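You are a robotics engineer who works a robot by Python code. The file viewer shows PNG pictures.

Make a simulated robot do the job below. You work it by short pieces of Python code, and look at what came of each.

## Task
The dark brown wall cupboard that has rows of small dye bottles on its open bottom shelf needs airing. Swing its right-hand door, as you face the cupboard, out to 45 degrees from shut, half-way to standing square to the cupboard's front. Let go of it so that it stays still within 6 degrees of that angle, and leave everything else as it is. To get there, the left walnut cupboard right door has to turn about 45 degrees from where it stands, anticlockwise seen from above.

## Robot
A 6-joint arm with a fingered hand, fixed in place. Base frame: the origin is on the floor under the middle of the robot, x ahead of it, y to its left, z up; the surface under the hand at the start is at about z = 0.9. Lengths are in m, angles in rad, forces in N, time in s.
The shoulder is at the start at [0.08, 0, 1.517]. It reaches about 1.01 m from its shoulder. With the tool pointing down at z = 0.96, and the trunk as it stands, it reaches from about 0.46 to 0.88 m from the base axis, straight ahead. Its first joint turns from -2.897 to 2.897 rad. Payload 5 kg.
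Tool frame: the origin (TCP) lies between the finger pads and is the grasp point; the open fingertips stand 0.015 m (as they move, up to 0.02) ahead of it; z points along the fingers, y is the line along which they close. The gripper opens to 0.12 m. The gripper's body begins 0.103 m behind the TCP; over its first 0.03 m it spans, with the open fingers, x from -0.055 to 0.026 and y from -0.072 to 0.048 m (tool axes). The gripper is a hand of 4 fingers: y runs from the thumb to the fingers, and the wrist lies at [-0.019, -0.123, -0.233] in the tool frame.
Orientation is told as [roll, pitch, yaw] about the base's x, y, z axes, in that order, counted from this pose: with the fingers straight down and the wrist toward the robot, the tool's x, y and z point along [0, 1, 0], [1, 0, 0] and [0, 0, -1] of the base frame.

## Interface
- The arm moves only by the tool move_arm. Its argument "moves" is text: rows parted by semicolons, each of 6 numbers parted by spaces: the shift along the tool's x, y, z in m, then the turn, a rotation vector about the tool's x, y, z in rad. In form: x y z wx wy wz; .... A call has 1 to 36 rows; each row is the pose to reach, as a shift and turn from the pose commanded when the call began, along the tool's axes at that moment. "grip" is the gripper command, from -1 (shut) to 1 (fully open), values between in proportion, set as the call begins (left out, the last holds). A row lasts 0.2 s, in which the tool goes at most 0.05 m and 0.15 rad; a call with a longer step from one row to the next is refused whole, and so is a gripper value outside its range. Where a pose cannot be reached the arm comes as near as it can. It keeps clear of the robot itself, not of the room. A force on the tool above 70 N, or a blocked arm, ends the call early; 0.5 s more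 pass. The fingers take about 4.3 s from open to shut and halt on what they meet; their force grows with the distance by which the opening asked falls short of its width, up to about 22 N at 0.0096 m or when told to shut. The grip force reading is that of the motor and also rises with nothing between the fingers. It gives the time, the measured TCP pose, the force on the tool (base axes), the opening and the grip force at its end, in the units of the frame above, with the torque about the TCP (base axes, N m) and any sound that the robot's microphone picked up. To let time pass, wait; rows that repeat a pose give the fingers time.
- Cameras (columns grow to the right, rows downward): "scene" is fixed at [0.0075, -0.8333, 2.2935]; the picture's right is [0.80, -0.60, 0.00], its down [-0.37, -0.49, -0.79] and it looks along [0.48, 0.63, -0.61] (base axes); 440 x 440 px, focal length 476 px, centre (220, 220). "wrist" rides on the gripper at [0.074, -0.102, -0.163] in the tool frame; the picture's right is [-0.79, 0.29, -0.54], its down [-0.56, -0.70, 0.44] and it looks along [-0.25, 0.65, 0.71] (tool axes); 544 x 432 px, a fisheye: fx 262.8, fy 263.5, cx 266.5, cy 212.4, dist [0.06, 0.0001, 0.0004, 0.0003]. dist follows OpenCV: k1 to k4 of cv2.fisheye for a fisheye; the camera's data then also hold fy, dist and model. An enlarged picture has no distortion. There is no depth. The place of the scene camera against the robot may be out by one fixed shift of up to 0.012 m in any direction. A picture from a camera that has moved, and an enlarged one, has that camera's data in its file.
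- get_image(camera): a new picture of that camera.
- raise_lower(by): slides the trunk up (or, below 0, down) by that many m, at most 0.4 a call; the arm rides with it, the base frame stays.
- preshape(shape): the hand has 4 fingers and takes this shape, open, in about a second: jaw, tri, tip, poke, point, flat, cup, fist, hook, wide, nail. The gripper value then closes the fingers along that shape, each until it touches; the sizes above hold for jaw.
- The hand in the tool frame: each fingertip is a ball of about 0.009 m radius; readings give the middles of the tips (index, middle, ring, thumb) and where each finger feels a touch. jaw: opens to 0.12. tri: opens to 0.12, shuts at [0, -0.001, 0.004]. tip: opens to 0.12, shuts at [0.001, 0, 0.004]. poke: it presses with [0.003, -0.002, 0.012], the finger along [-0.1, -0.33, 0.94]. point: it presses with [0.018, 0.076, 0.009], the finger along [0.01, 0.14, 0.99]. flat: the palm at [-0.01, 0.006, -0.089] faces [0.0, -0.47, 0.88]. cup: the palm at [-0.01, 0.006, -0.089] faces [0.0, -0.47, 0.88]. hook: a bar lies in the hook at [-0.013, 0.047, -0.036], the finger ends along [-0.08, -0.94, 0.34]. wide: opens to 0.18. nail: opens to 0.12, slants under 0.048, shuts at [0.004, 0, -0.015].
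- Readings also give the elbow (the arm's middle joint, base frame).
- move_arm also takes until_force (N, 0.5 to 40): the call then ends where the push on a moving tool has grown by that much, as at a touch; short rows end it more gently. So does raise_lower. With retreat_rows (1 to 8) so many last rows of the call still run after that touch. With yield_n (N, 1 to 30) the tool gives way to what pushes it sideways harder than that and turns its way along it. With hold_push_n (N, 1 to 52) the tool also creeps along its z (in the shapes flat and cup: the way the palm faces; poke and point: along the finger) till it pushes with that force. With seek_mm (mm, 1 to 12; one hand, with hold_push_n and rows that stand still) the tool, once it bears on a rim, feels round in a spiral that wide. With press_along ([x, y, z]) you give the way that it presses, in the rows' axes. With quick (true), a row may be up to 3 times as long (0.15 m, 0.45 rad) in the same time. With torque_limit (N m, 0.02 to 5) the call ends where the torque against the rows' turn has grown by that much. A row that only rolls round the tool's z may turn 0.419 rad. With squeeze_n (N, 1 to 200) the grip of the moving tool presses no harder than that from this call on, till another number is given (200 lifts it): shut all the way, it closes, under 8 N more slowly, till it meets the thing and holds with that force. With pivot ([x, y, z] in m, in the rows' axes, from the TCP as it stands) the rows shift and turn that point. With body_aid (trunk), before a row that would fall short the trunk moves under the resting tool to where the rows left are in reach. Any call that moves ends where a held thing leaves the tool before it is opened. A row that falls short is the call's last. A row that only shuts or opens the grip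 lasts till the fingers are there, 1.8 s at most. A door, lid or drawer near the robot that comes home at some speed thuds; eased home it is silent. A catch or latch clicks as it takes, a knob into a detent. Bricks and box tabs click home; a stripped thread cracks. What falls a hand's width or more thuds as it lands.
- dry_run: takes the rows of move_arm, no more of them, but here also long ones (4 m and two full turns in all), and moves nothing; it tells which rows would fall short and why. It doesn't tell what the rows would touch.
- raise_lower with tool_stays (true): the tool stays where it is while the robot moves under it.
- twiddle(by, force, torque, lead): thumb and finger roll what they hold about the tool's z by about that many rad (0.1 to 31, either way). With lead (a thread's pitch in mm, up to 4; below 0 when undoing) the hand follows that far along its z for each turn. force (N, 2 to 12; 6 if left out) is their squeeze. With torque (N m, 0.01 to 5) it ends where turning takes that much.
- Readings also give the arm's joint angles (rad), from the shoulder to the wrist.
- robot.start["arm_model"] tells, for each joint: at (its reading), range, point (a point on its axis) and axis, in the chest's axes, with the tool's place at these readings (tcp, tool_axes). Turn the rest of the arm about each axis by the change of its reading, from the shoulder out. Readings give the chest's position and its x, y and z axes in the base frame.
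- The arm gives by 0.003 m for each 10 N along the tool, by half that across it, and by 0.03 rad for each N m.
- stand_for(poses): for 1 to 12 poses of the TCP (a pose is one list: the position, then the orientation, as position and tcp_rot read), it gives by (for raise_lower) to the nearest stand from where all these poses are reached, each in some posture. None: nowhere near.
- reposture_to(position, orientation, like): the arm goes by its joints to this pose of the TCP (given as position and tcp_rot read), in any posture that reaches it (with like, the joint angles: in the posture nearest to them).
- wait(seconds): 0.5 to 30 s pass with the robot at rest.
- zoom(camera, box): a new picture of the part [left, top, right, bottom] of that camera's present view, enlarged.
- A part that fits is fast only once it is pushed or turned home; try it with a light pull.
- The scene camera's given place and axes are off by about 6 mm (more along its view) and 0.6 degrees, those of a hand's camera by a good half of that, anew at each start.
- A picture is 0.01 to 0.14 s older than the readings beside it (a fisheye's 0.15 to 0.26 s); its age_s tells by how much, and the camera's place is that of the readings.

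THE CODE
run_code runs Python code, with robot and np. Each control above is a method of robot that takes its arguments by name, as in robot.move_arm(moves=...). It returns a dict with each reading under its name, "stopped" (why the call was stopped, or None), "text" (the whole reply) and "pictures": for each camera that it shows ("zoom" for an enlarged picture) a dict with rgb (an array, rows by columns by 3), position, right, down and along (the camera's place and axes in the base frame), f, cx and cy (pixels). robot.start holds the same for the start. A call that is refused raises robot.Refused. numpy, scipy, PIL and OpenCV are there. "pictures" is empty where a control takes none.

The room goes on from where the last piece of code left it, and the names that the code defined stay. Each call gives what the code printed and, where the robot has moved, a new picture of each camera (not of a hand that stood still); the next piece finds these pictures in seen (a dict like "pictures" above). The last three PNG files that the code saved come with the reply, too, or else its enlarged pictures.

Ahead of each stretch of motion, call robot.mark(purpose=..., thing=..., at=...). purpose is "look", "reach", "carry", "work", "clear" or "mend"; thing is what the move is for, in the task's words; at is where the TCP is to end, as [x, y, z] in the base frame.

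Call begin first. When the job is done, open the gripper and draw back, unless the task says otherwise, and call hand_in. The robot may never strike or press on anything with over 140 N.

Request:
begin()

```text
The code runs in /workdir/runs/start0.
t: 0.0
position: [0.6916, -0.2854, 1.3723]
tcp_rot: [0.002, -0.001, 0.001]
ft_force: [0.0, 0.6, 0.2]
moment: [0.01, 0.0, -0.02]
finger_gap: 0.1194
gripper_force: 0.0
shape: jaw
fingertips: [[0.008, 0.0681, 0.0042], [-0.0145, 0.0692, 0.0057], [-0.0357, 0.0694, -0.0003], [-0.0004, -0.0696, 0.0019]]
joint angles: [0.559, 1.018, 0.0, 1.578, 0.36, -2.0, -0.309]
elbow: [0.3914, -0.1916, 1.3379]
trunk travel left (down, up): [-0.796, 0.044]
chest position: [0.0007, 0.0001, 1.5171]
chest axes: [[1.0, 0.0, -0.0001], [0.0, 1.0, 0.0001], [0.0001, -0.0001, 1.0]]
at 0 s; pictures: scene, wrist
```

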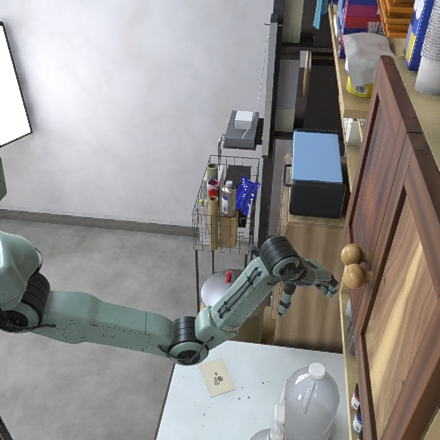

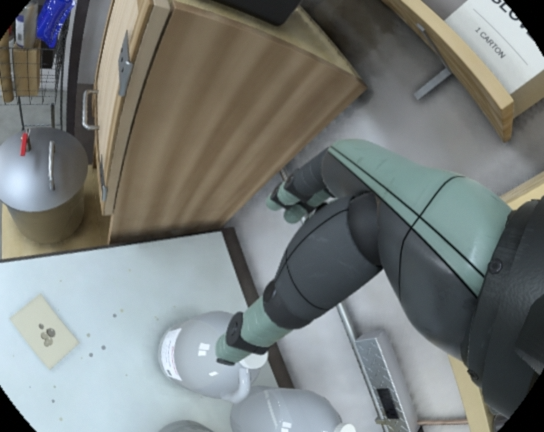

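```python
import json
print({k:v for k,v in robot.start.items() if k not in('pictures',)})
for k,p in robot.start['pictures'].items():
    print(k,{a:b for a,b in p.items() if a!='rgb'})
from PIL import Image
r=robot.zoom(camera='scene',box=[0,0,440,440])
print(r['pictures'].keys())
p=r['pictures']['zoom'];print(p['rgb'].shape,{a:b for a,b in p.items() if a!='rgb'})
Image.fromarray(robot.start['pictures']['scene']['rgb']).resize((1100,1100),Image.LANCZOS).save('a.png')
r=robot.zoom(camera='scene',box=[290,200,420,330])
Image.fromarray(r['pictures']['zoom']['rgb']).save('b.png')
r=robot.zoom(camera='scene',box=[260,0,440,180])
Image.fromarray(r['pictures']['zoom']['rgb']).save('c.png')
```

```text
{'stopped': None, 'text': 't: 0.0\nposition: [0.6916, -0.2854, 1.3723]\ntcp_rot: [0.002, -0.001, 0.001]\nft_force: [0.0, 0.6, 0.2]\nmoment: [0.01, 0.0, -0.02]\nfinger_gap: 0.1194\ngripper_force: 0.0\nshape: jaw\nfingertips: [[0.008, 0.0681, 0.0042], [-0.0145, 0.0692, 0.0057], [-0.0357, 0.0694, -0.0003], [-0.0004, -0.0696, 0.0019]]\njoint angles: [0.559, 1.018, 0.0, 1.578, 0.36, -2.0, -0.309]\nelbow: [0.3914, -0.1916, 1.3379]\ntrunk travel left (down, up): [-0.796, 0.044]\nchest position: [0.0007, 0.0001, 1.5171]\nchest axes: [[1.0, 0.0, -0.0001], [0.0, 1.0, 0.0001], [0.0001, -0.0001, 1.0]]', 't': 0.0, 'position': [0.6916, -0.2854, 1.3723], 'tcp_rot': [0.002, -0.001, 0.001], 'ft_force': [0.0, 0.6, 0.2], 'moment': [0.01, 0.0, -0.02], 'finger_gap': 0.1194, 'gripper_force': 0.0, 'shape': 'jaw', 'fingertips': [[0.008, 0.0681, 0.0042], [-0.0145, 0.0692, 0.0057], [-0.0357, 0.0694, -0.0003], [-0.0004, -0.0696, 0.0019]], 'joint angles': [0.559, 1.018, 0.0, 1.578, 0.36, -2.0, -0.309], 'elbow': [0.3914, -0.1916, 1.3379], 'trunk travel left (down, up)': [-0.796, 0.044], 'chest position': [0.0007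, 0.0001, 1.5171], 'chest axes': [[1.0, 0.0, -0.0001], [0.0, 1.0, 0.0001], [0.0001, -0.0001, 1.0]], 'arm_model': {'at': [0.55868, 1.01665, 0.0, 1.57795, 0.35867, -2.00067, -0.30805], 'range': [[-2.86234, 2.86234], [-1.15192, 2.16421], [0.0, 0.0], [0.03491, 2.56563], [-2.86234, 2.86234], [-2.00713, 2.00713], [-3.00197, 3.00197]], 'point': [[0.0798, 0.0002, 0.1051], [0.0798, 0.0002, 0.0001], [0.1679, -0.0549, -0.0642], [0.3907, -0.1941, -0.1812], [0.4667, -0.2416, -0.1084], [0.5685, -0.3053, 0.0891], [0.6107, -0.3053, 0.0332]], 'axis': [[0.0001, -0.0001, -1.0], [-0.5301, -0.8479, 0.0], [0.0, 0.0, 0.0], [-0.5301, -0.8479, 0.0], [0.4408, -0.2755, 0.8543], [-0.2421, -0.953, -0.1825], [0.6019, 0.0, -0.7985]], 'slides': [False, False, False, False, False, False, False], 'tcp': [0.6915, -0.2859, -0.1439], 'tool_axes': [[-0.0001, 1.0, -0.0001], [1.0, 0.0001, 0.0002], [0.0002, -0.0001, -1.0]]}}
scene {'position': array([ 0.0075, -0.8333,  2.2935]), 'right': array([ 0.7971, -0.6038,  0.    ]), 'down': array([-0.3704, -0.489 , -0.7897]), 'along': array([ 0.4768,  0.6295, -0.6134]), 'f': 475.6, 'cx': 220.0, 'cy': 220.0, 'age_s': 0.084}
wrist {'position': array([ 0.5901, -0.212 ,  1.5368]), 'right': array([ 0.2881, -0.7886,  0.5433]), 'down': array([-0.6999, -0.5606, -0.4427]), 'along': array([ 0.6536, -0.2527, -0.7135]), 'f': 262.8, 'cx': 266.5, 'cy': 212.4, 'fy': 263.5, 'dist': array([0.06  , 0.0001, 0.0004, 0.0003]), 'model': 'fisheye', 'age_s': 0.181}
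dict_keys(['zoom'])
(440, 440, 3) {'position': array([ 0.0075, -0.8333,  2.2935]), 'right': array([ 0.7971, -0.6038,  0.    ]), 'down': array([-0.3704, -0.489 , -0.7897]), 'along': array([ 0.4768,  0.6295, -0.6134]), 'f': 475.6, 'cx': 220.0, 'cy': 220.0, 'age_s': 0.084}
at 0 s; pictures: a.png, b.png, c.png
```

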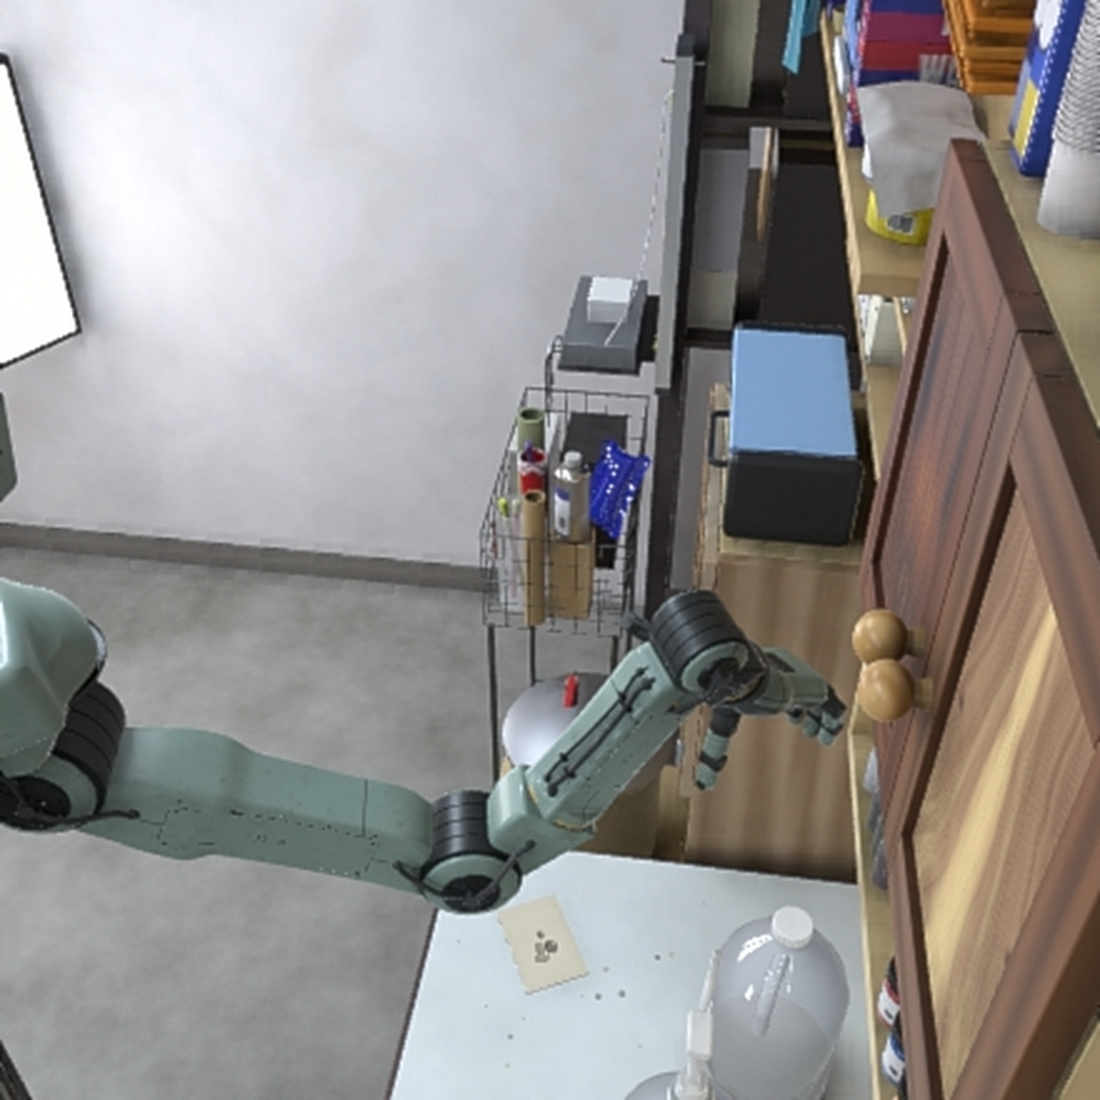

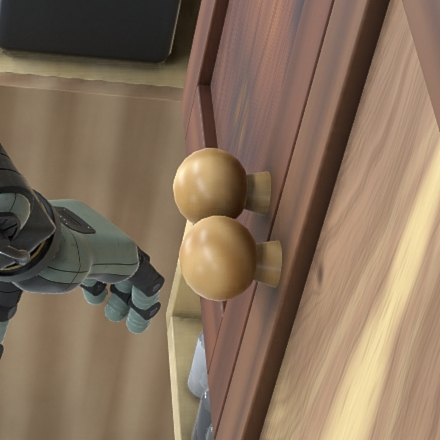

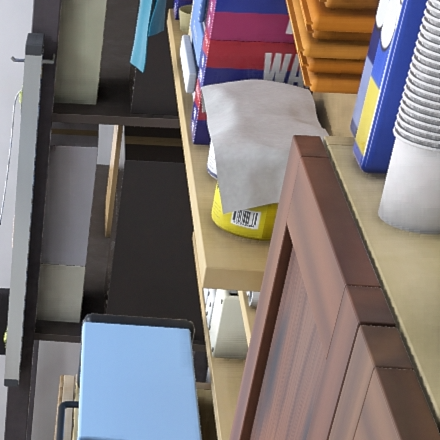

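```python
Z={}
def zm(name,cam,box,up=2):
    r=robot.zoom(camera=cam,box=box);p=r['pictures']['zoom'];Z[name]=p
    im=Image.fromarray(p['rgb']);im.resize((im.width*up,im.height*up),Image.LANCZOS).save(name+'.png')
    print(name,p['rgb'].shape,{a:b for a,b in p.items() if a!='rgb'})
    return p
zm('s1','scene',[320,320,440,440]);zm('s2','scene',[340,40,440,140]);zm('s3','scene',[340,120,440,220]);
```

```text
s1 (440, 440, 3) {'position': array([ 0.0075, -0.8333,  2.2935]), 'right': array([ 0.7971, -0.6038,  0.    ]), 'down': array([-0.3704, -0.489 , -0.7897]), 'along': array([ 0.4768,  0.6295, -0.6134]), 'f': 1744.0, 'cx': -366.7, 'cy': -366.7, 'age_s': 0.084}
s2 (440, 440, 3) {'position': array([ 0.0075, -0.8333,  2.2935]), 'right': array([ 0.7971, -0.6038,  0.    ]), 'down': array([-0.3704, -0.489 , -0.7897]), 'along': array([ 0.4768,  0.6295, -0.6134]), 'f': 2092.8, 'cx': -528.0, 'cy': 792.0, 'age_s': 0.084}
s3 (440, 440, 3) {'position': array([ 0.0075, -0.8333,  2.2935]), 'right': array([ 0.7971, -0.6038,  0.    ]), 'down': array([-0.3704, -0.489 , -0.7897]), 'along': array([ 0.4768,  0.6295, -0.6134]), 'f': 2092.8, 'cx': -528.0, 'cy': 440.0, 'age_s': 0.084}
at 0 s; pictures: s1.png, s2.png, s3.png
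```

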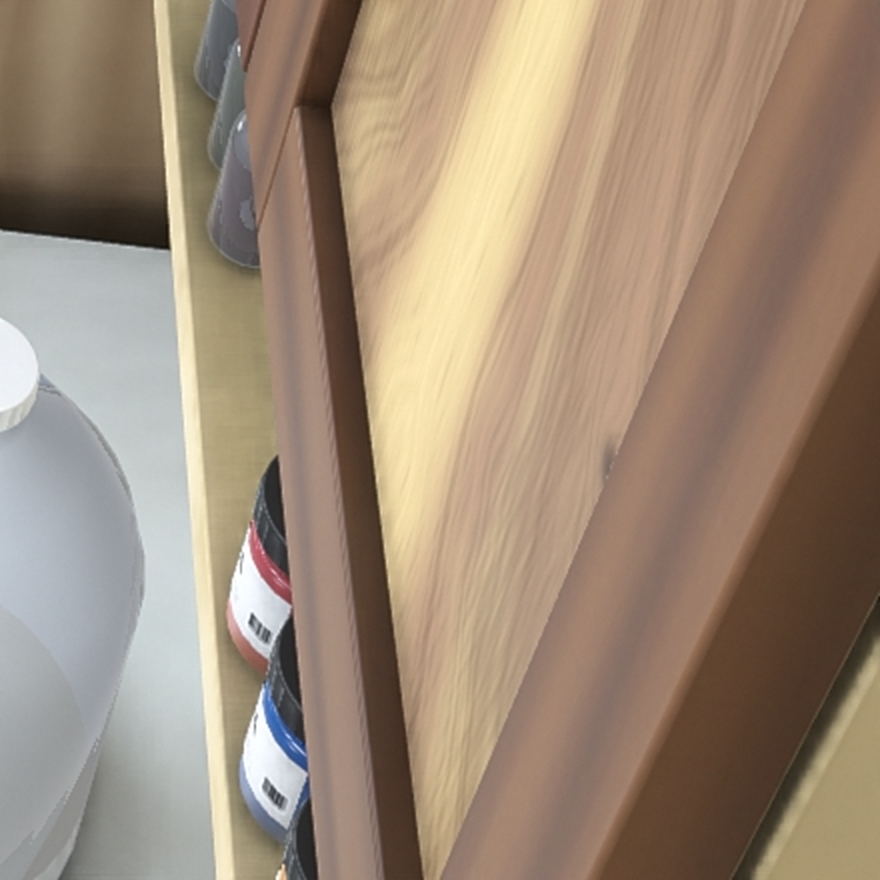

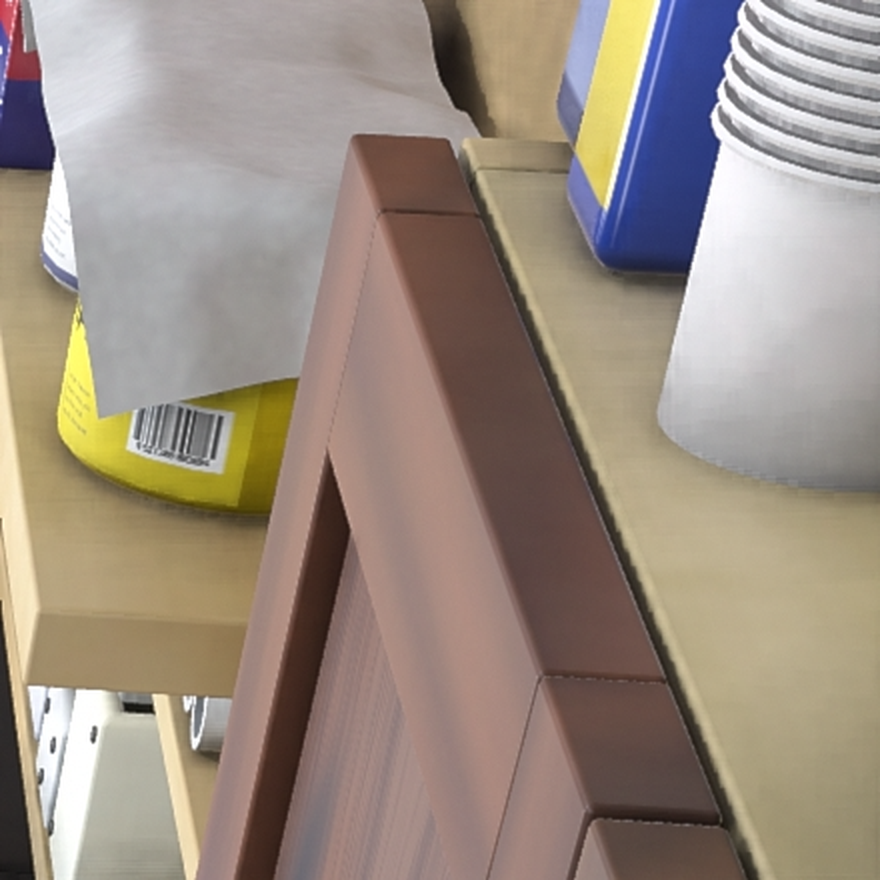

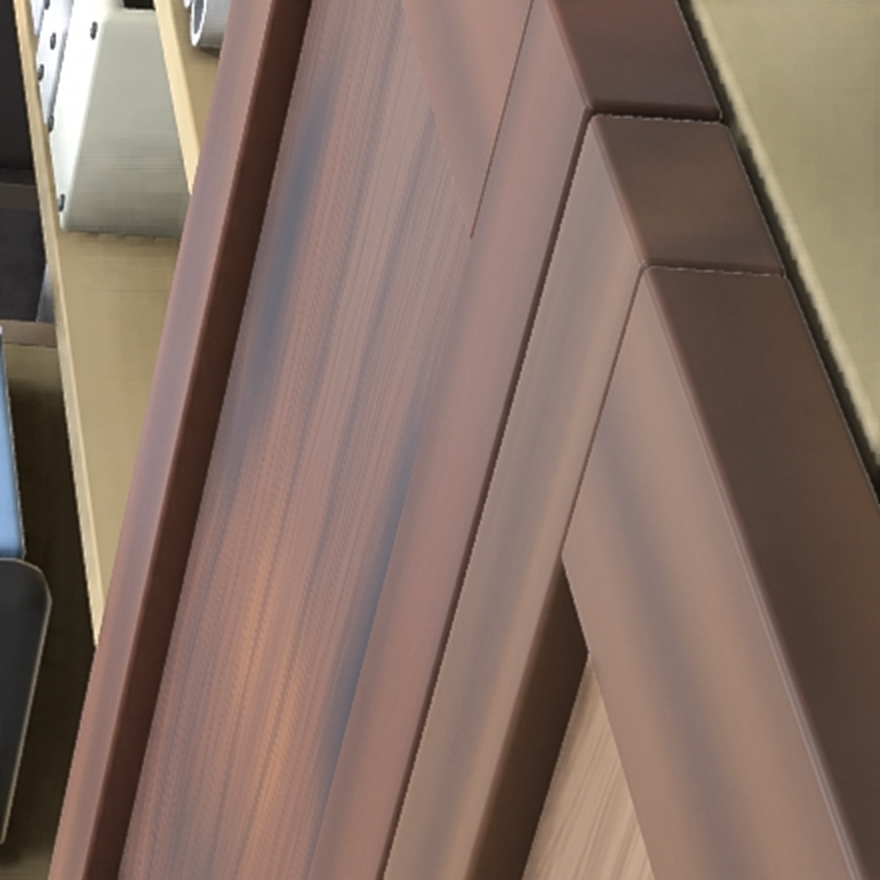

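```python
import cv2
def ray(p,u,v,up=1):
    u=(u+0.5)/up-0.5 if False else u/up; v=v/up
    if p.get('model')=='fisheye':
        K=np.array([[p['f'],0,p['cx']],[0,p['fy'],p['cy']],[0,0,1]])
        xd=(u-p['cx'])/p['f'];yd=(v-p['cy'])/p['fy'];td=np.hypot(xd,yd);k=p['dist'];t=td
        for i in range(30): t=td/(1+k[0]*t**2+k[1]*t**4+k[2]*t**6+k[3]*t**8)
        d=np.array([np.sin(t)*xd/td,np.sin(t)*yd/td,np.cos(t)])
    else: d=np.array([(u-p['cx'])/p['f'],(v-p['cy'])/p['f'],1])
    w=d[0]*p['right']+d[1]*p['down']+d[2]*p['along'];return w/np.linalg.norm(w)
def proj(p,X):
    d=np.array(X)-p['position'];c=np.array([d@p['right'],d@p['down'],d@p['along']])
    if p.get('model')=='fisheye':
        r=np.hypot(c[0],c[1]);t=np.arctan2(r,c[2]);k=p['dist'];td=t*(1+k[0]*t**2+k[1]*t**4+k[2]*t**6+k[3]*t**8)
        return np.array([p['cx']+p['f']*td*c[0]/r,p['cy']+p['fy']*td*c[1]/r])
    return np.array([p['cx']+p['f']*c[0]/c[2],p['cy']+p['f']*c[1]/c[2]])
def onz(p,u,v,z,up=1):
    d=ray(p,u,v,up);return p['position']+d*(z-p['position'][2])/d[2]
S=robot.start['pictures']['scene'];W0=robot.start['pictures']['wrist']
C=S['position']
z=2.0
A=onz(Z['s2'],352,136,z,2);B=onz(Z['s3'],593,113,z,2);D=onz(Z['s3'],868,850,z,2);E=onz(Z['s3'],722,122,z,2)
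print(A,B,D,E)
for a,b in((A,B),(B,D),(A,D),(B,E)):
    d=a-b;print(np.degrees(np.arctan2(d[1],d[0])),np.linalg.norm(d))
# shelf edge
a=onz(Z['s1'],155,0,1.4,2);b=onz(Z['s1'],219,880,1.4,2);d=a-b;print(a,b,np.degrees(np.arctan2(d[1],d[0])))
zm('w1','wrist',[344,0,544,220]);zm('w2','wrist',[380,160,544,432]);
Image.fromarray(W0['rgb']).resize((1088,864),Image.LANCZOS).save('w0.png')
```

```text
[ 0.76071685 -0.3195051   2.        ] [ 0.54523509 -0.53194766  2.        ] [ 0.41599639 -0.66163749  2.        ] [ 0.5581254  -0.54530277  2.        ]
44.59308109906758 0.30259581545790964
45.0998276960787 0.18309039701281593
44.784110302322354 0.48568175099746513
133.98541212344216 0.018561225372590463
[ 0.69752201 -0.40584338  1.4       ] [ 0.48508671 -0.61561165  1.4       ] 44.63807210986522
w1 (544, 544, 3) {'position': array([ 0.5901, -0.212 ,  1.5368]), 'right': array([ 0.2881, -0.7886,  0.5433]), 'down': array([-0.6999, -0.5606, -0.4427]), 'along': array([ 0.6536, -0.2527, -0.7135]), 'f': 248.8, 'cx': 10.3, 'cy': 533.3, 'age_s': 0.181}
w2 (544, 544, 3) {'position': array([ 0.5901, -0.212 ,  1.5368]), 'right': array([ 0.2881, -0.7886,  0.5433]), 'down': array([-0.6999, -0.5606, -0.4427]), 'along': array([ 0.6536, -0.2527, -0.7135]), 'f': 222.9, 'cx': 65.7, 'cy': 65.7, 'age_s': 0.181}
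at 0 s; pictures: w1.png, w2.png, w0.png
```

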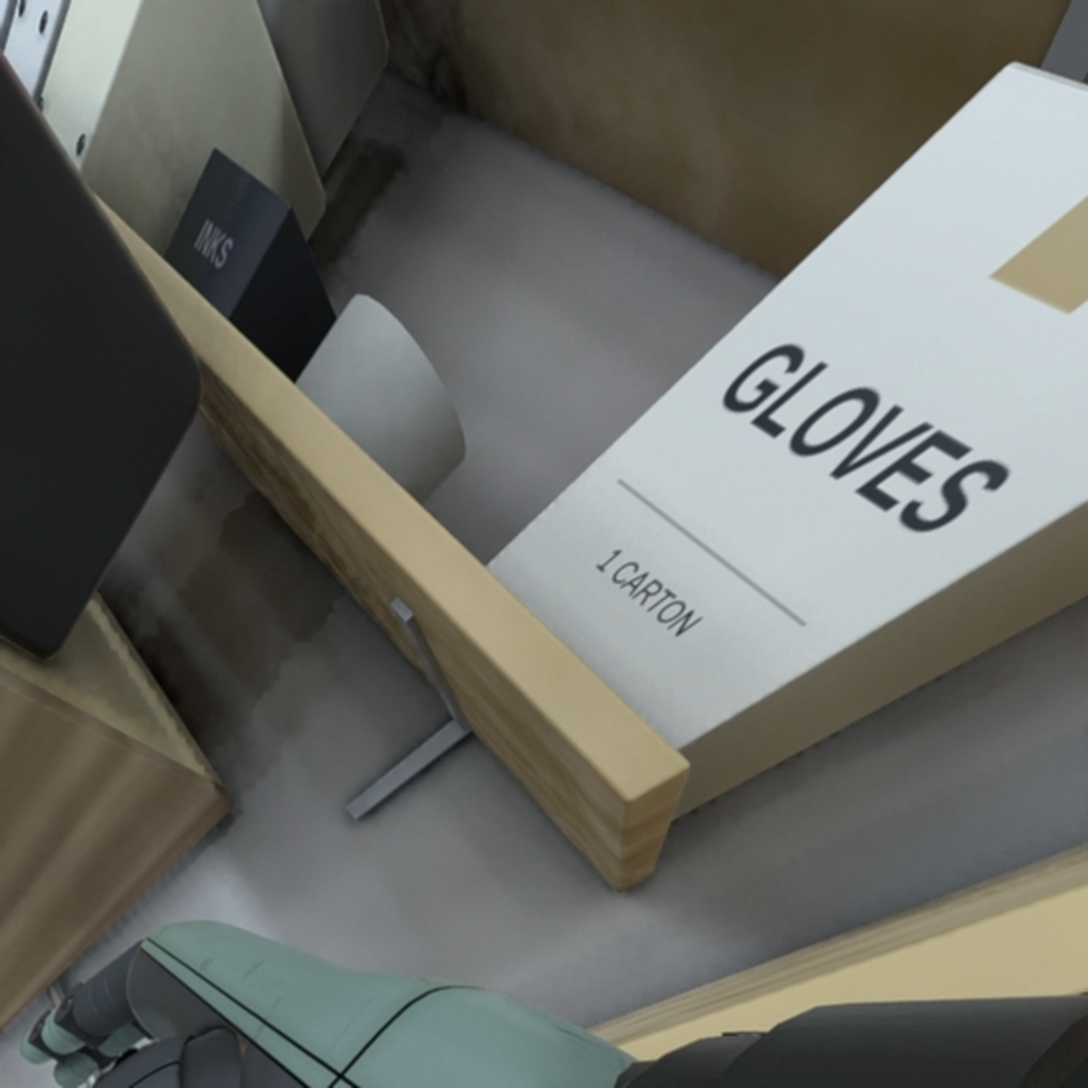

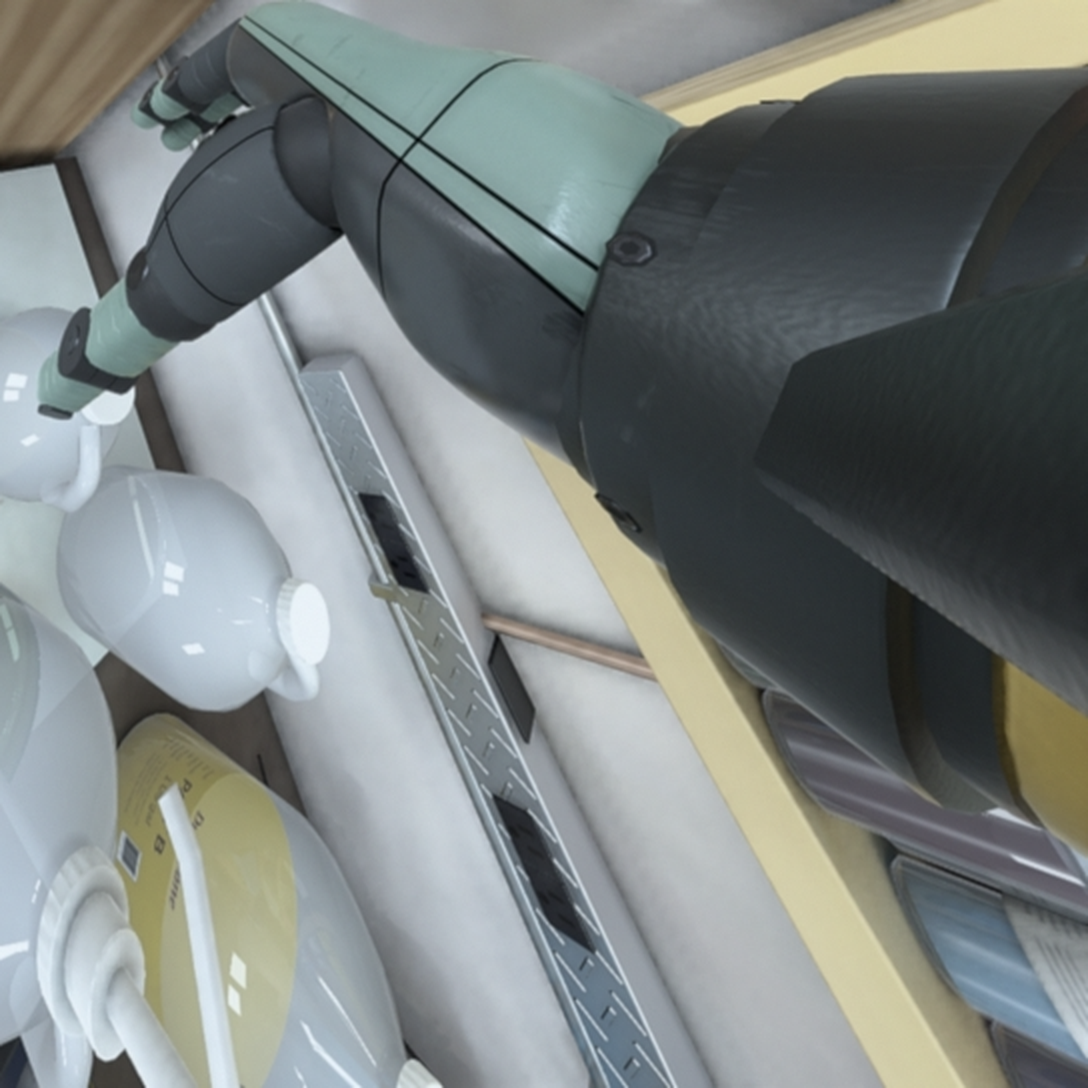

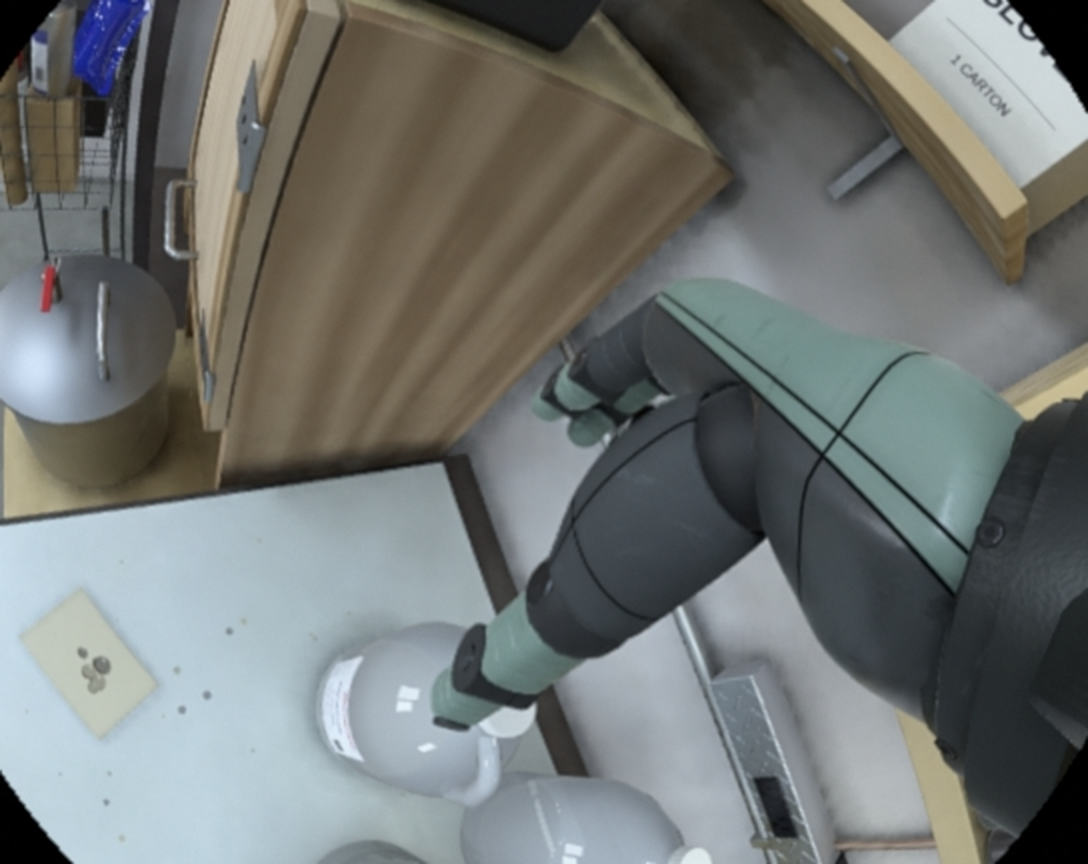

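```python
a0=np.radians(44.7);t=np.array([np.cos(a0),np.sin(a0),0]);n=np.array([-t[1],t[0],0]);up=np.array([0,0,1.])
def tnz(X): return np.array([X@t,X@n,X[2]])
def line2(p1,uv1,p2,uv2,u1=2,u2=2):
    d1=tnz(ray(p1,*uv1,u1))[1:];d2=tnz(ray(p2,*uv2,u2))[1:];o1=tnz(p1['position'])[1:];o2=tnz(p2['position'])[1:]
    s=np.linalg.solve(np.c_[d1,-d2],o2-o1);return o1+s[0]*d1
for u1 in((155,0),(219,880)):
  for u2 in((527,442),(903,1086)): print('bot',line2(Z['s1'],u1,Z['w2'],u2))
for u1 in((166,0),(235,880)):
  for u2 in((716,668),(1000,1080)): print('top',line2(Z['s1'],u1,Z['w2'],u2))
print(tnz(C),tnz(W0['position']),tnz(np.array(robot.start['position'])))
zm('s4','scene',[330,235,390,295]);zm('s5','scene',[320,190,400,270]);zm('s6','scene',[320,280,400,360]);
```

```text
bot [-0.76914032  1.44905645]
bot [-0.76816837  1.45384068]
bot [-0.76880611  1.44920064]
bot [-0.76783764  1.45397624]
top [-0.76906934  1.46572441]
top [-0.76727922  1.47436548]
top [-0.76931333  1.46563911]
top [-0.76751854  1.47429133]
[-0.58080781 -0.59758466  2.2935    ] [ 0.27032309 -0.5657627   1.5368    ] [ 0.29084007 -0.68932995  1.3723    ]
s4 (440, 440, 3) {'position': array([ 0.0075, -0.8333,  2.2935]), 'right': array([ 0.7971, -0.6038,  0.    ]), 'down': array([-0.3704, -0.489 , -0.7897]), 'along': array([ 0.4768,  0.6295, -0.6134]), 'f': 3488.0, 'cx': -806.7, 'cy': -110.0, 'age_s': 0.084}
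s5 (440, 440, 3) {'position': array([ 0.0075, -0.8333,  2.2935]), 'right': array([ 0.7971, -0.6038,  0.    ]), 'down': array([-0.3704, -0.489 , -0.7897]), 'along': array([ 0.4768,  0.6295, -0.6134]), 'f': 2616.0, 'cx': -550.0, 'cy': 165.0, 'age_s': 0.084}
s6 (440, 440, 3) {'position': array([ 0.0075, -0.8333,  2.2935]), 'right': array([ 0.7971, -0.6038,  0.    ]), 'down': array([-0.3704, -0.489 , -0.7897]), 'along': array([ 0.4768,  0.6295, -0.6134]), 'f': 2616.0, 'cx': -550.0, 'cy': -330.0, 'age_s': 0.084}
at 0 s; pictures: s4.png, s5.png, s6.png
```

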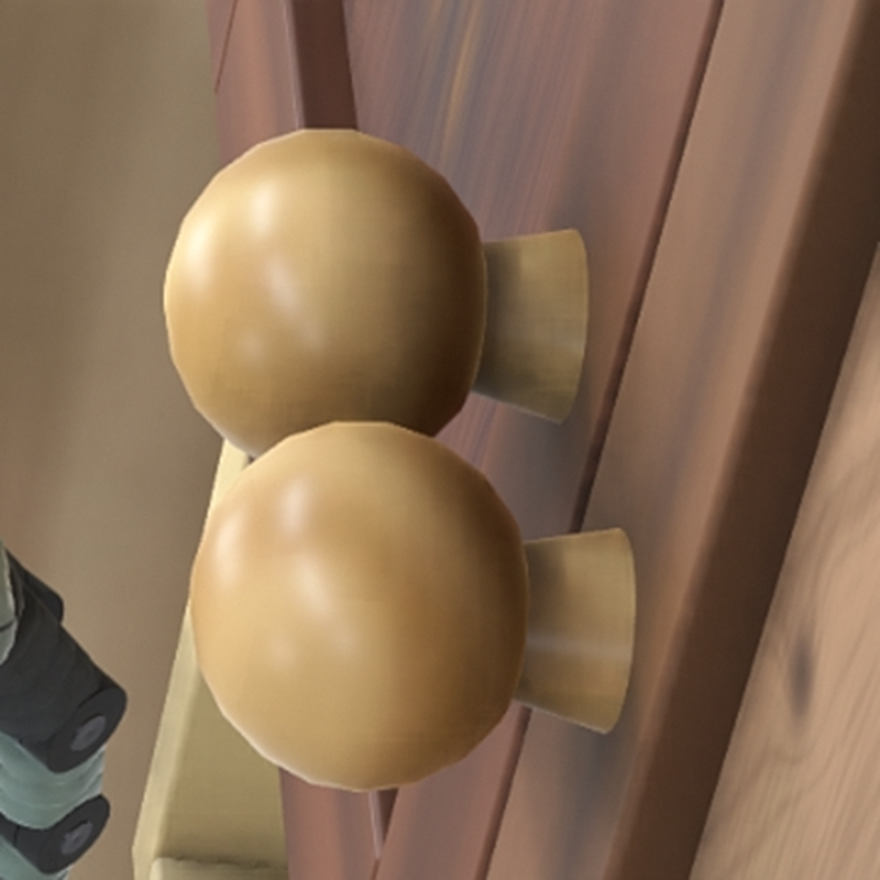

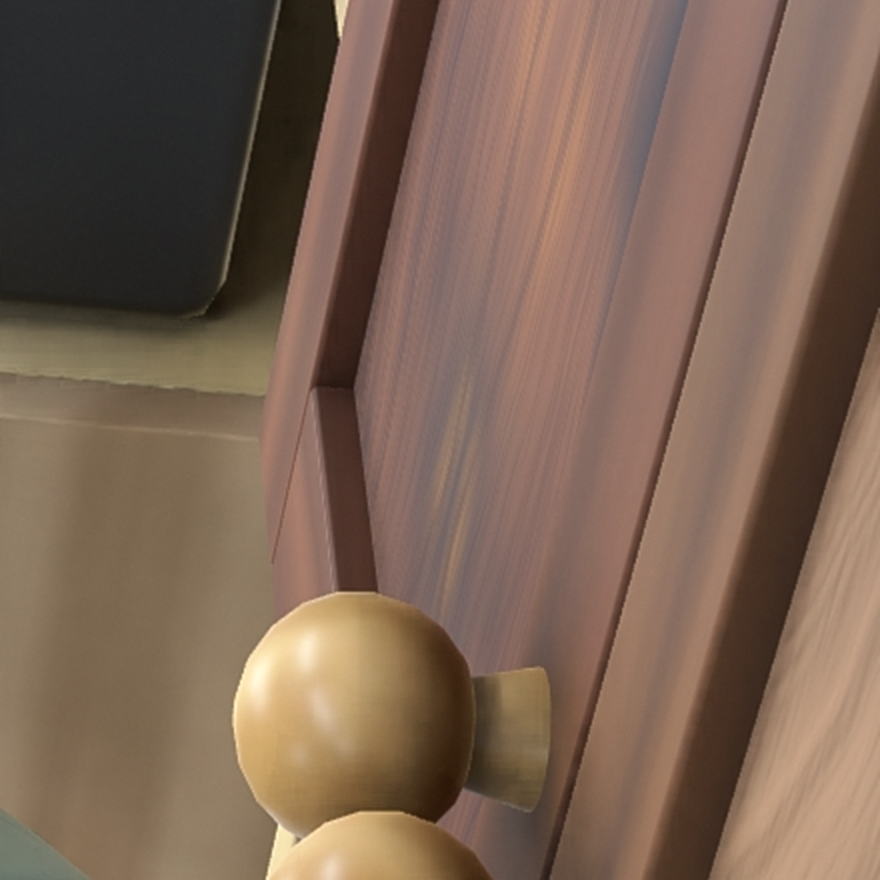

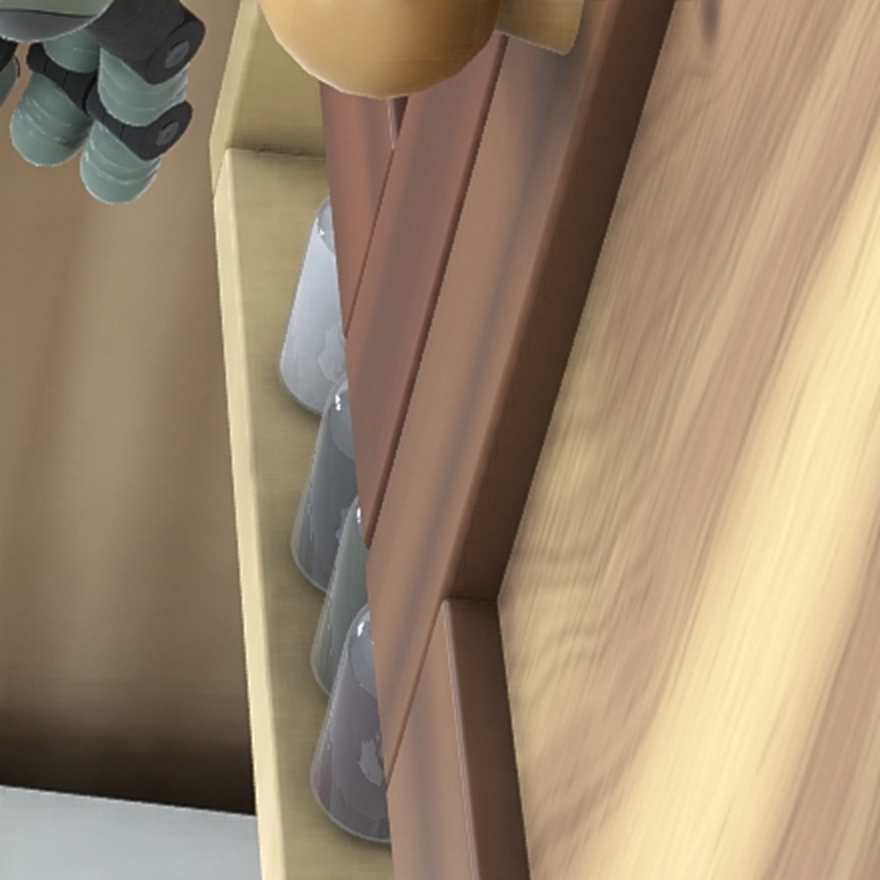

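```python
def vline2(p1,uv1,p2,uv2,u1=2,u2=2):
    d1=tnz(ray(p1,*uv1,u1))[:2];d2=tnz(ray(p2,*uv2,u2))[:2];o1=tnz(p1['position'])[:2];o2=tnz(p2['position'])[:2]
    s=np.linalg.solve(np.c_[d1,-d2],o2-o1);return o1+s[0]*d1
for u1 in((209,165),(238,2)):
  for u2 in((625,1052),(1086,876)): print('corner',vline2(Z['s6'],u1,Z['w1'],u2))
def onn(p,u,v,nn,up=2):
    d=ray(p,u,v,up);X=p['position']+d*(nn-p['position']@n)/(d@n);return tnz(X)
for nf in(-0.7495,-0.755):
  print('nf',nf)
  print('TL',onn(Z['s2'],352,136,nf),'Tmid',onn(Z['s3'],590,113,nf))
  print('BL',onn(Z['s5'],259,440,nf),'Bmid',onn(Z['s6'],367,548,nf))
  print('R edge',onn(Z['s1'],590,878,nf),onn(Z['s1'],878,275,nf))
  print('R stile inner',onn(Z['s1'],440,878,nf),onn(Z['s1'],805,2,nf))
  print('knob base R',onn(Z['s4'],614,630,nf),'L',onn(Z['s4'],567,325,nf))
  kb=onn(Z['s4'],614,630,nf)
  d=ray(Z['s4'],359,606,2);X=C+d*(kb[2]-C[2])/d[2];print('knob',tnz(X),X)
  d1=ray(Z['s4'],359,421,2);d2=ray(Z['s4'],365,791,2);print('dia',np.arccos(d1@d2)*np.linalg.norm(X-C))
  d1=ray(Z['s4'],191,600,2);d2=ray(Z['s4'],527,606,2);print('dia',np.arccos(d1@d2)*np.linalg.norm(X-C))
```

```text
corner [ 0.25569173 -0.77070668]
corner [ 0.25956356 -0.77150799]
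corner [ 0.25579523 -0.76925698]
corner [ 0.25964002 -0.77004593]
nf -0.7495
TL [ 0.24685126 -0.7495      2.02262408] Tmid [-0.02909585 -0.7495      2.02095348]
BL [ 0.25263286 -0.7495      1.64186977] Bmid [-0.02310111 -0.7495      1.6420929 ]
R edge [-0.3032032  -0.7495      1.80419071] [-0.30532041 -0.7495      1.94827707]
R stile inner [-0.26150033 -0.7495      1.7244289 ] [-0.26345794 -0.7495      1.94794427]
knob base R [-0.04773704 -0.7495      1.79114045] L [-1.33334757e-03 -7.49500000e-01  1.79105752e+00]
knob [-0.04788895 -0.72415765  1.79114045] [ 0.47532921 -0.54841571  1.79114045]
dia 0.03742277867067234
dia 0.03293682233719032
nf -0.755
TL [ 0.27681614 -0.755       2.01281718] Tmid [-0.00912147 -0.755       2.0110861 ]
BL [ 0.28280706 -0.755       1.61827791] Bmid [-0.00290969 -0.755       1.61850911]
R edge [-0.2931527  -0.755       1.78647558] [-0.29534656 -0.755       1.93577849]
R stile inner [-0.24994    -0.755       1.70382603] [-0.25196848 -0.755       1.93543364]
knob base R [-0.02843754 -0.755       1.77295284] L [ 0.01964616 -0.755       1.77286691]
knob [-0.02859496 -0.72874014  1.77295284] [ 0.49226668 -0.53810165  1.77295284]
dia 0.03877764701507028
dia 0.034129279432437765
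at 0 s; pictures: none, as the robot has not moved
```

```python
from scipy.spatial.transform import Rotation as Ro, Slerp
from scipy.optimize import least_squares
R0=np.array([[0,1,0],[1,0,0],[0,0,-1.]]).T
def Rof(rpy): return Ro.from_euler('xyz',rpy).as_matrix()@R0
def rpyof(R): return Ro.from_matrix(R@R0.T).as_euler('xyz')
def B_(v): return v[0]*t+v[1]*n+v[2]*up
def Rz(a): return Ro.from_rotvec([0,0,a]).as_matrix()
def rows(P0,Rc,poses):
    out=[]
    for P,R in poses:
        out.append(' '.join('%.5f'%x for x in np.r_[Rc.T@(P-P0),Ro.from_matrix(Rc.T@R).as_rotvec()]))
    return '; '.join(out)
am=robot.start['arm_model'];chest=np.array(robot.start['chest position'])
def fk(q):
    Rr=np.eye(3);tr=np.zeros(3);pts=[]
    for i in range(7):
        p=np.array(am['point'][i]);pts.append(Rr@p+tr+chest)
        Ri=Ro.from_rotvec(np.array(am['axis'][i])*(q[i]-am['at'][i])).as_matrix()
        tr=Rr@(p-Ri@p)+tr;Rr=Rr@Ri
    return Rr@np.array(am['tcp'])+tr+chest,Rr@np.array(am['tool_axes']).T,pts
def ik(P,R,q0):
    idx=[0,1,3,4,5,6]
    def f(x):
        q=np.zeros(7);q[idx]=x;p,r,_=fk(q);return np.r_[p-P,0.3*Ro.from_matrix(r@R.T).as_rotvec()]
    s=least_squares(f,np.array(q0)[idx]);q=np.zeros(7);q[idx]=s.x;return q,s.cost
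Ps=np.array(robot.start['position']);Rs=Rof(robot.start['tcp_rot'])
Rg=np.c_[t,up,-n]
K=B_([-0.042,-0.7255,1.786]);H=B_([-0.301,-0.76,1.786])
wo=np.array([-0.019,-0.123,-0.233])
Ppre=K+0.085*n+0.003*t
w0=tnz(Ps+Rs@wo);w1=tnz(Ppre+Rg@wo);print(w0,w1)
sl=Slerp([0,1],Ro.from_matrix([Rs,Rg]))
N=20;poses=[];q=robot.start['joint angles'];last=Ps;lr=Rs
box=np.array([[0.008,0.069,0.004],[-0.036,0.07,0],[0,-0.07,0.002],[-0.05,0.08,-0.04],[0.02,0.08,-0.04]])
for i in range(1,N+1):
    u=i/N;s=0.5*u+0.5*(3*u*u-2*u**3)
    w=w0+(w1-w0)*np.array([s,1-(1-s)**2,s]);R=sl(s).as_matrix();P=B_(w)-R@wo;poses.append((P,R))
    q,c=ik(P,R,q);pts=fk(q)[2]
    print(i,tnz(P).round(3),'minn',min((P+R@b)@n for b in box).round(3),q.round(2),'elb',tnz(pts[3]).round(2),'step',np.linalg.norm(P-last).round(3),Ro.from_matrix(lr.T@R).magnitude().__round__(3));last=P;lr=R
print(robot.dry_run(moves=rows(Ps,Rs,poses))['text'])
arc=[]
for a in (0,15,30,45):
    Q=Rz(np.radians(a));P=H+Q@(K-H);q,c=ik(P,Q@Rg,q);print(a,q.round(2),c,tnz(fk(q)[2][3]).round(2));arc.append((P,Q@Rg))
P2=P+0.09*Q@n;q,c=ik(P2,Q@Rg,q);print(q.round(2));arc.append((P2,Q@Rg))
print(robot.dry_run(moves=rows(Ps,Rs,poses+arc))['text'])
```

```text
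[ 0.18948114 -0.6165863   1.60513842] [-0.058  -0.4075  1.663 ]
1 [ 0.286 -0.689  1.379] minn -0.78 [ 0.57  1.    0.    1.63  0.36 -1.99 -0.3 ] elb [ 0.14 -0.41  1.33] step 0.008 0.049
2 [ 0.281 -0.689  1.388] minn -0.777 [ 0.58  0.98  0.    1.7   0.36 -1.97 -0.29] elb [ 0.13 -0.41  1.32] step 0.011 0.061
3 [ 0.273 -0.689  1.4  ] minn -0.775 [ 0.59  0.96  0.    1.76  0.36 -1.95 -0.28] elb [ 0.13 -0.41  1.32] step 0.014 0.071
4 [ 0.264 -0.69   1.414] minn -0.771 [ 0.61  0.95  0.    1.83  0.35 -1.92 -0.27] elb [ 0.12 -0.4   1.31] step 0.017 0.08
5 [ 0.253 -0.69   1.432] minn -0.767 [ 0.62  0.93  0.    1.9   0.35 -1.89 -0.25] elb [ 0.12 -0.4   1.31] step 0.02 0.088
6 [ 0.24  -0.691  1.451] minn -0.762 [ 0.65  0.92  0.    1.96  0.35 -1.85 -0.24] elb [ 0.11 -0.4   1.3 ] step 0.024 0.094
7 [ 0.225 -0.691  1.474] minn -0.76 [ 0.67  0.91  0.    2.03  0.35 -1.81 -0.23] elb [ 0.1 -0.4  1.3] step 0.027 0.1
8 [ 0.208 -0.691  1.499] minn -0.757 [ 0.7   0.91  0.    2.08  0.35 -1.76 -0.22] elb [ 0.09 -0.4   1.3 ] step 0.03 0.103
9 [ 0.189 -0.691  1.526] minn -0.752 [ 0.73  0.91  0.    2.13  0.35 -1.71 -0.2 ] elb [ 0.08 -0.4   1.3 ] step 0.033 0.106
10 [ 0.168 -0.69   1.554] minn -0.746 [ 0.77  0.91  0.    2.17  0.35 -1.65 -0.19] elb [ 0.06 -0.4   1.3 ] step 0.035 0.107
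11 [ 0.146 -0.688  1.583] minn -0.738 [ 0.81  0.91  0.    2.21  0.35 -1.59 -0.17] elb [ 0.05 -0.4   1.3 ] step 0.037 0.107
12 [ 0.123 -0.684  1.613] minn -0.729 [ 0.85  0.92  0.    2.24  0.36 -1.52 -0.15] elb [ 0.04 -0.4   1.3 ] step 0.037 0.106
13 [ 0.1   -0.68   1.642] minn -0.718 [ 0.89  0.93  0.    2.25  0.36 -1.45 -0.13] elb [ 0.02 -0.4   1.3 ] step 0.038 0.103
14 [ 0.076 -0.675  1.669] minn -0.707 [ 0.93  0.93  0.    2.27  0.36 -1.38 -0.11] elb [ 0.01 -0.4   1.31] step 0.037 0.1
15 [ 0.053 -0.669  1.695] minn -0.695 [ 0.97  0.94  0.    2.27  0.35 -1.31 -0.08] elb [-0.01 -0.4   1.31] step 0.035 0.094
16 [ 0.03  -0.663  1.719] minn -0.682 [ 1.01  0.95  0.    2.27  0.35 -1.23 -0.06] elb [-0.02 -0.4   1.31] step 0.033 0.088
17 [ 0.01  -0.657  1.74 ] minn -0.671 [ 1.04  0.96  0.    2.27  0.34 -1.17 -0.04] elb [-0.03 -0.4   1.31] step 0.03 0.08
18 [-0.009 -0.651  1.759] minn -0.661 [ 1.07  0.97  0.    2.26  0.33 -1.1  -0.01] elb [-0.04 -0.4   1.32] step 0.027 0.071
19 [-0.026 -0.645  1.774] minn -0.652 [ 1.09  0.97  0.    2.25  0.31 -1.05  0.01] elb [-0.05 -0.4   1.32] step 0.023 0.061
20 [-0.039 -0.641  1.786] minn -0.644 [ 1.11  0.98  0.    2.25  0.3  -1.    0.03] elb [-0.05 -0.4   1.32] step 0.019 0.049
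every row is in reach
fingertips at the last pose, as now bent (base frame): [[0.432, -0.479, 1.855], [0.417, -0.496, 1.856], [0.398, -0.507, 1.857], [0.424, -0.484, 1.718]]
0 [ 1.06  1.01  0.    1.99  0.3  -0.79 -0.05] 2.0409321218480018e-30 [-0.04 -0.41  1.33]
15 [ 1.26  0.99  0.    2.06  0.78 -0.86 -0.08] 8.848176588731321e-26 [-0.11 -0.38  1.33]
30 [ 1.47  1.01  0.    1.99  1.31 -0.88 -0.18] 1.7114064914980994e-26 [-0.17 -0.34  1.33]
45 [ 1.62  1.06  0.    1.78  1.83 -0.97 -0.37] 6.078657120930563e-25 [-0.22 -0.31  1.35]
[ 1.79  1.07  0.    1.74  2.   -1.03 -0.38]
every row is in reach
fingertips at the last pose, as now bent (base frame): [[0.202, -0.484, 1.856], [0.203, -0.506, 1.857], [0.198, -0.528, 1.857], [0.2, -0.492, 1.719]]
at 0 s; pictures: scene, wrist
```

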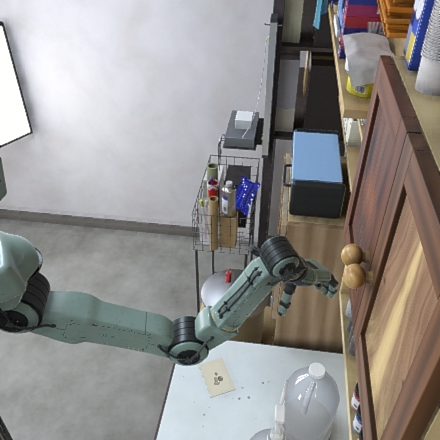

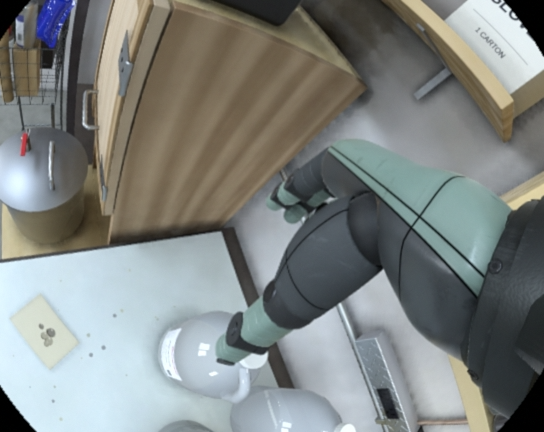

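```python
p0=tnz(Ps);p1=tnz(Ppre)
N=18;poses=[];q=robot.start['joint angles'];last=Ps;lr=Rs;ok=True
c1=p0+np.array([-0.03,0.15,0.02]);c2=p1+np.array([0.08,0.01,-0.08])
for i in range(1,N+1):
    u=i/N;s=0.6*u+0.4*(3*u*u-2*u**3)
    p=(1-s)**3*p0+3*(1-s)**2*s*c1+3*(1-s)*s*s*c2+s**3*p1;R=sl(s).as_matrix();P=B_(p);poses.append((P,R))
    q,c=ik(P,R,q);pts=fk(q)[2];st=np.linalg.norm(P-last)
    print(i,tnz(P).round(3),'minn',min((P+R@b)@n for b in box).round(3),q.round(2),'elb',tnz(pts[3]).round(2),'step',st.round(3),Ro.from_matrix(lr.T@R).magnitude().__round__(3));last=P;lr=R
    ok&=st<0.05
d=robot.dry_run(moves=rows(Ps,Rs,poses))['text'];print(d,ok)
```

```text
1 [ 0.287 -0.674  1.376] minn -0.764 [ 0.56  0.96  0.    1.71  0.36 -2.01 -0.28] elb [ 0.14 -0.4   1.32] step 0.017 0.063
2 [ 0.28  -0.658  1.383] minn -0.745 [ 0.56  0.91  0.    1.84  0.35 -2.02 -0.25] elb [ 0.14 -0.39  1.3 ] step 0.019 0.075
3 [ 0.27  -0.642  1.394] minn -0.726 [ 0.57  0.87  0.    1.97  0.35 -2.02 -0.23] elb [ 0.13 -0.39  1.29] step 0.021 0.085
4 [ 0.257 -0.629  1.41 ] minn -0.708 [ 0.59  0.85  0.    2.09  0.35 -2.02 -0.21] elb [ 0.12 -0.38  1.28] step 0.025 0.093
5 [ 0.24  -0.618  1.431] minn -0.691 [ 0.62  0.83  0.    2.19  0.35 -2.01 -0.19] elb [ 0.11 -0.38  1.27] step 0.029 0.1
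6 [ 0.22  -0.61   1.457] minn -0.68 [ 0.66  0.83  0.    2.28  0.37 -2.   -0.16] elb [ 0.1  -0.38  1.27] step 0.034 0.106
7 [ 0.197 -0.606  1.487] minn -0.672 [ 0.71  0.85  0.    2.35  0.39 -1.97 -0.14] elb [ 0.08 -0.39  1.28] step 0.038 0.11
8 [ 0.172 -0.604  1.521] minn -0.665 [ 0.77  0.87  0.    2.4   0.41 -1.93 -0.11] elb [ 0.06 -0.39  1.29] step 0.042 0.113
9 [ 0.145 -0.605  1.557] minn -0.661 [ 0.84  0.9   0.    2.42  0.44 -1.88 -0.09] elb [ 0.04 -0.4   1.3 ] step 0.045 0.114
10 [ 0.117 -0.608  1.593] minn -0.658 [ 0.91  0.93  0.    2.43  0.46 -1.8  -0.06] elb [ 0.02 -0.4   1.31] step 0.046 0.114
11 [ 0.09  -0.613  1.629] minn -0.656 [ 0.97  0.96  0.    2.42  0.47 -1.71 -0.05] elb [-0.01 -0.41  1.31] step 0.045 0.113
12 [ 0.063 -0.618  1.663] minn -0.655 [ 1.02  0.98  0.    2.4   0.47 -1.6  -0.03] elb [-0.02 -0.41  1.32] step 0.043 0.11
13 [ 0.039 -0.624  1.694] minn -0.653 [ 1.06  0.99  0.    2.37  0.46 -1.49 -0.02] elb [-0.04 -0.41  1.33] step 0.04 0.106
14 [ 0.017 -0.629  1.721] minn -0.652 [ 1.09  1.    0.    2.34  0.44 -1.38 -0.01] elb [-0.05 -0.4   1.33] step 0.035 0.1
15 [-0.002 -0.633  1.744] minn -0.649 [ 1.1   1.    0.    2.31  0.41 -1.28 -0.01] elb [-0.05 -0.4   1.33] step 0.03 0.093
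16 [-0.017 -0.637  1.762] minn -0.648 [ 1.11  0.99  0.    2.29  0.37 -1.17  0.  ] elb [-0.06 -0.4   1.33] step 0.024 0.085
17 [-0.03  -0.639  1.776] minn -0.647 [ 1.11  0.99  0.    2.26  0.34 -1.08  0.02] elb [-0.06 -0.4   1.32] step 0.019 0.075
18 [-0.039 -0.64   1.786] minn -0.644 [ 1.11  0.98  0.    2.25  0.3  -1.    0.03] elb [-0.05 -0.4   1.32] step 0.014 0.063
every row is in reach
fingertips at the last pose, as now bent (base frame): [[0.432, -0.479, 1.855], [0.417, -0.496, 1.856], [0.398, -0.507, 1.857], [0.424, -0.484, 1.718]] True
at 0 s; pictures: scene, wrist
```

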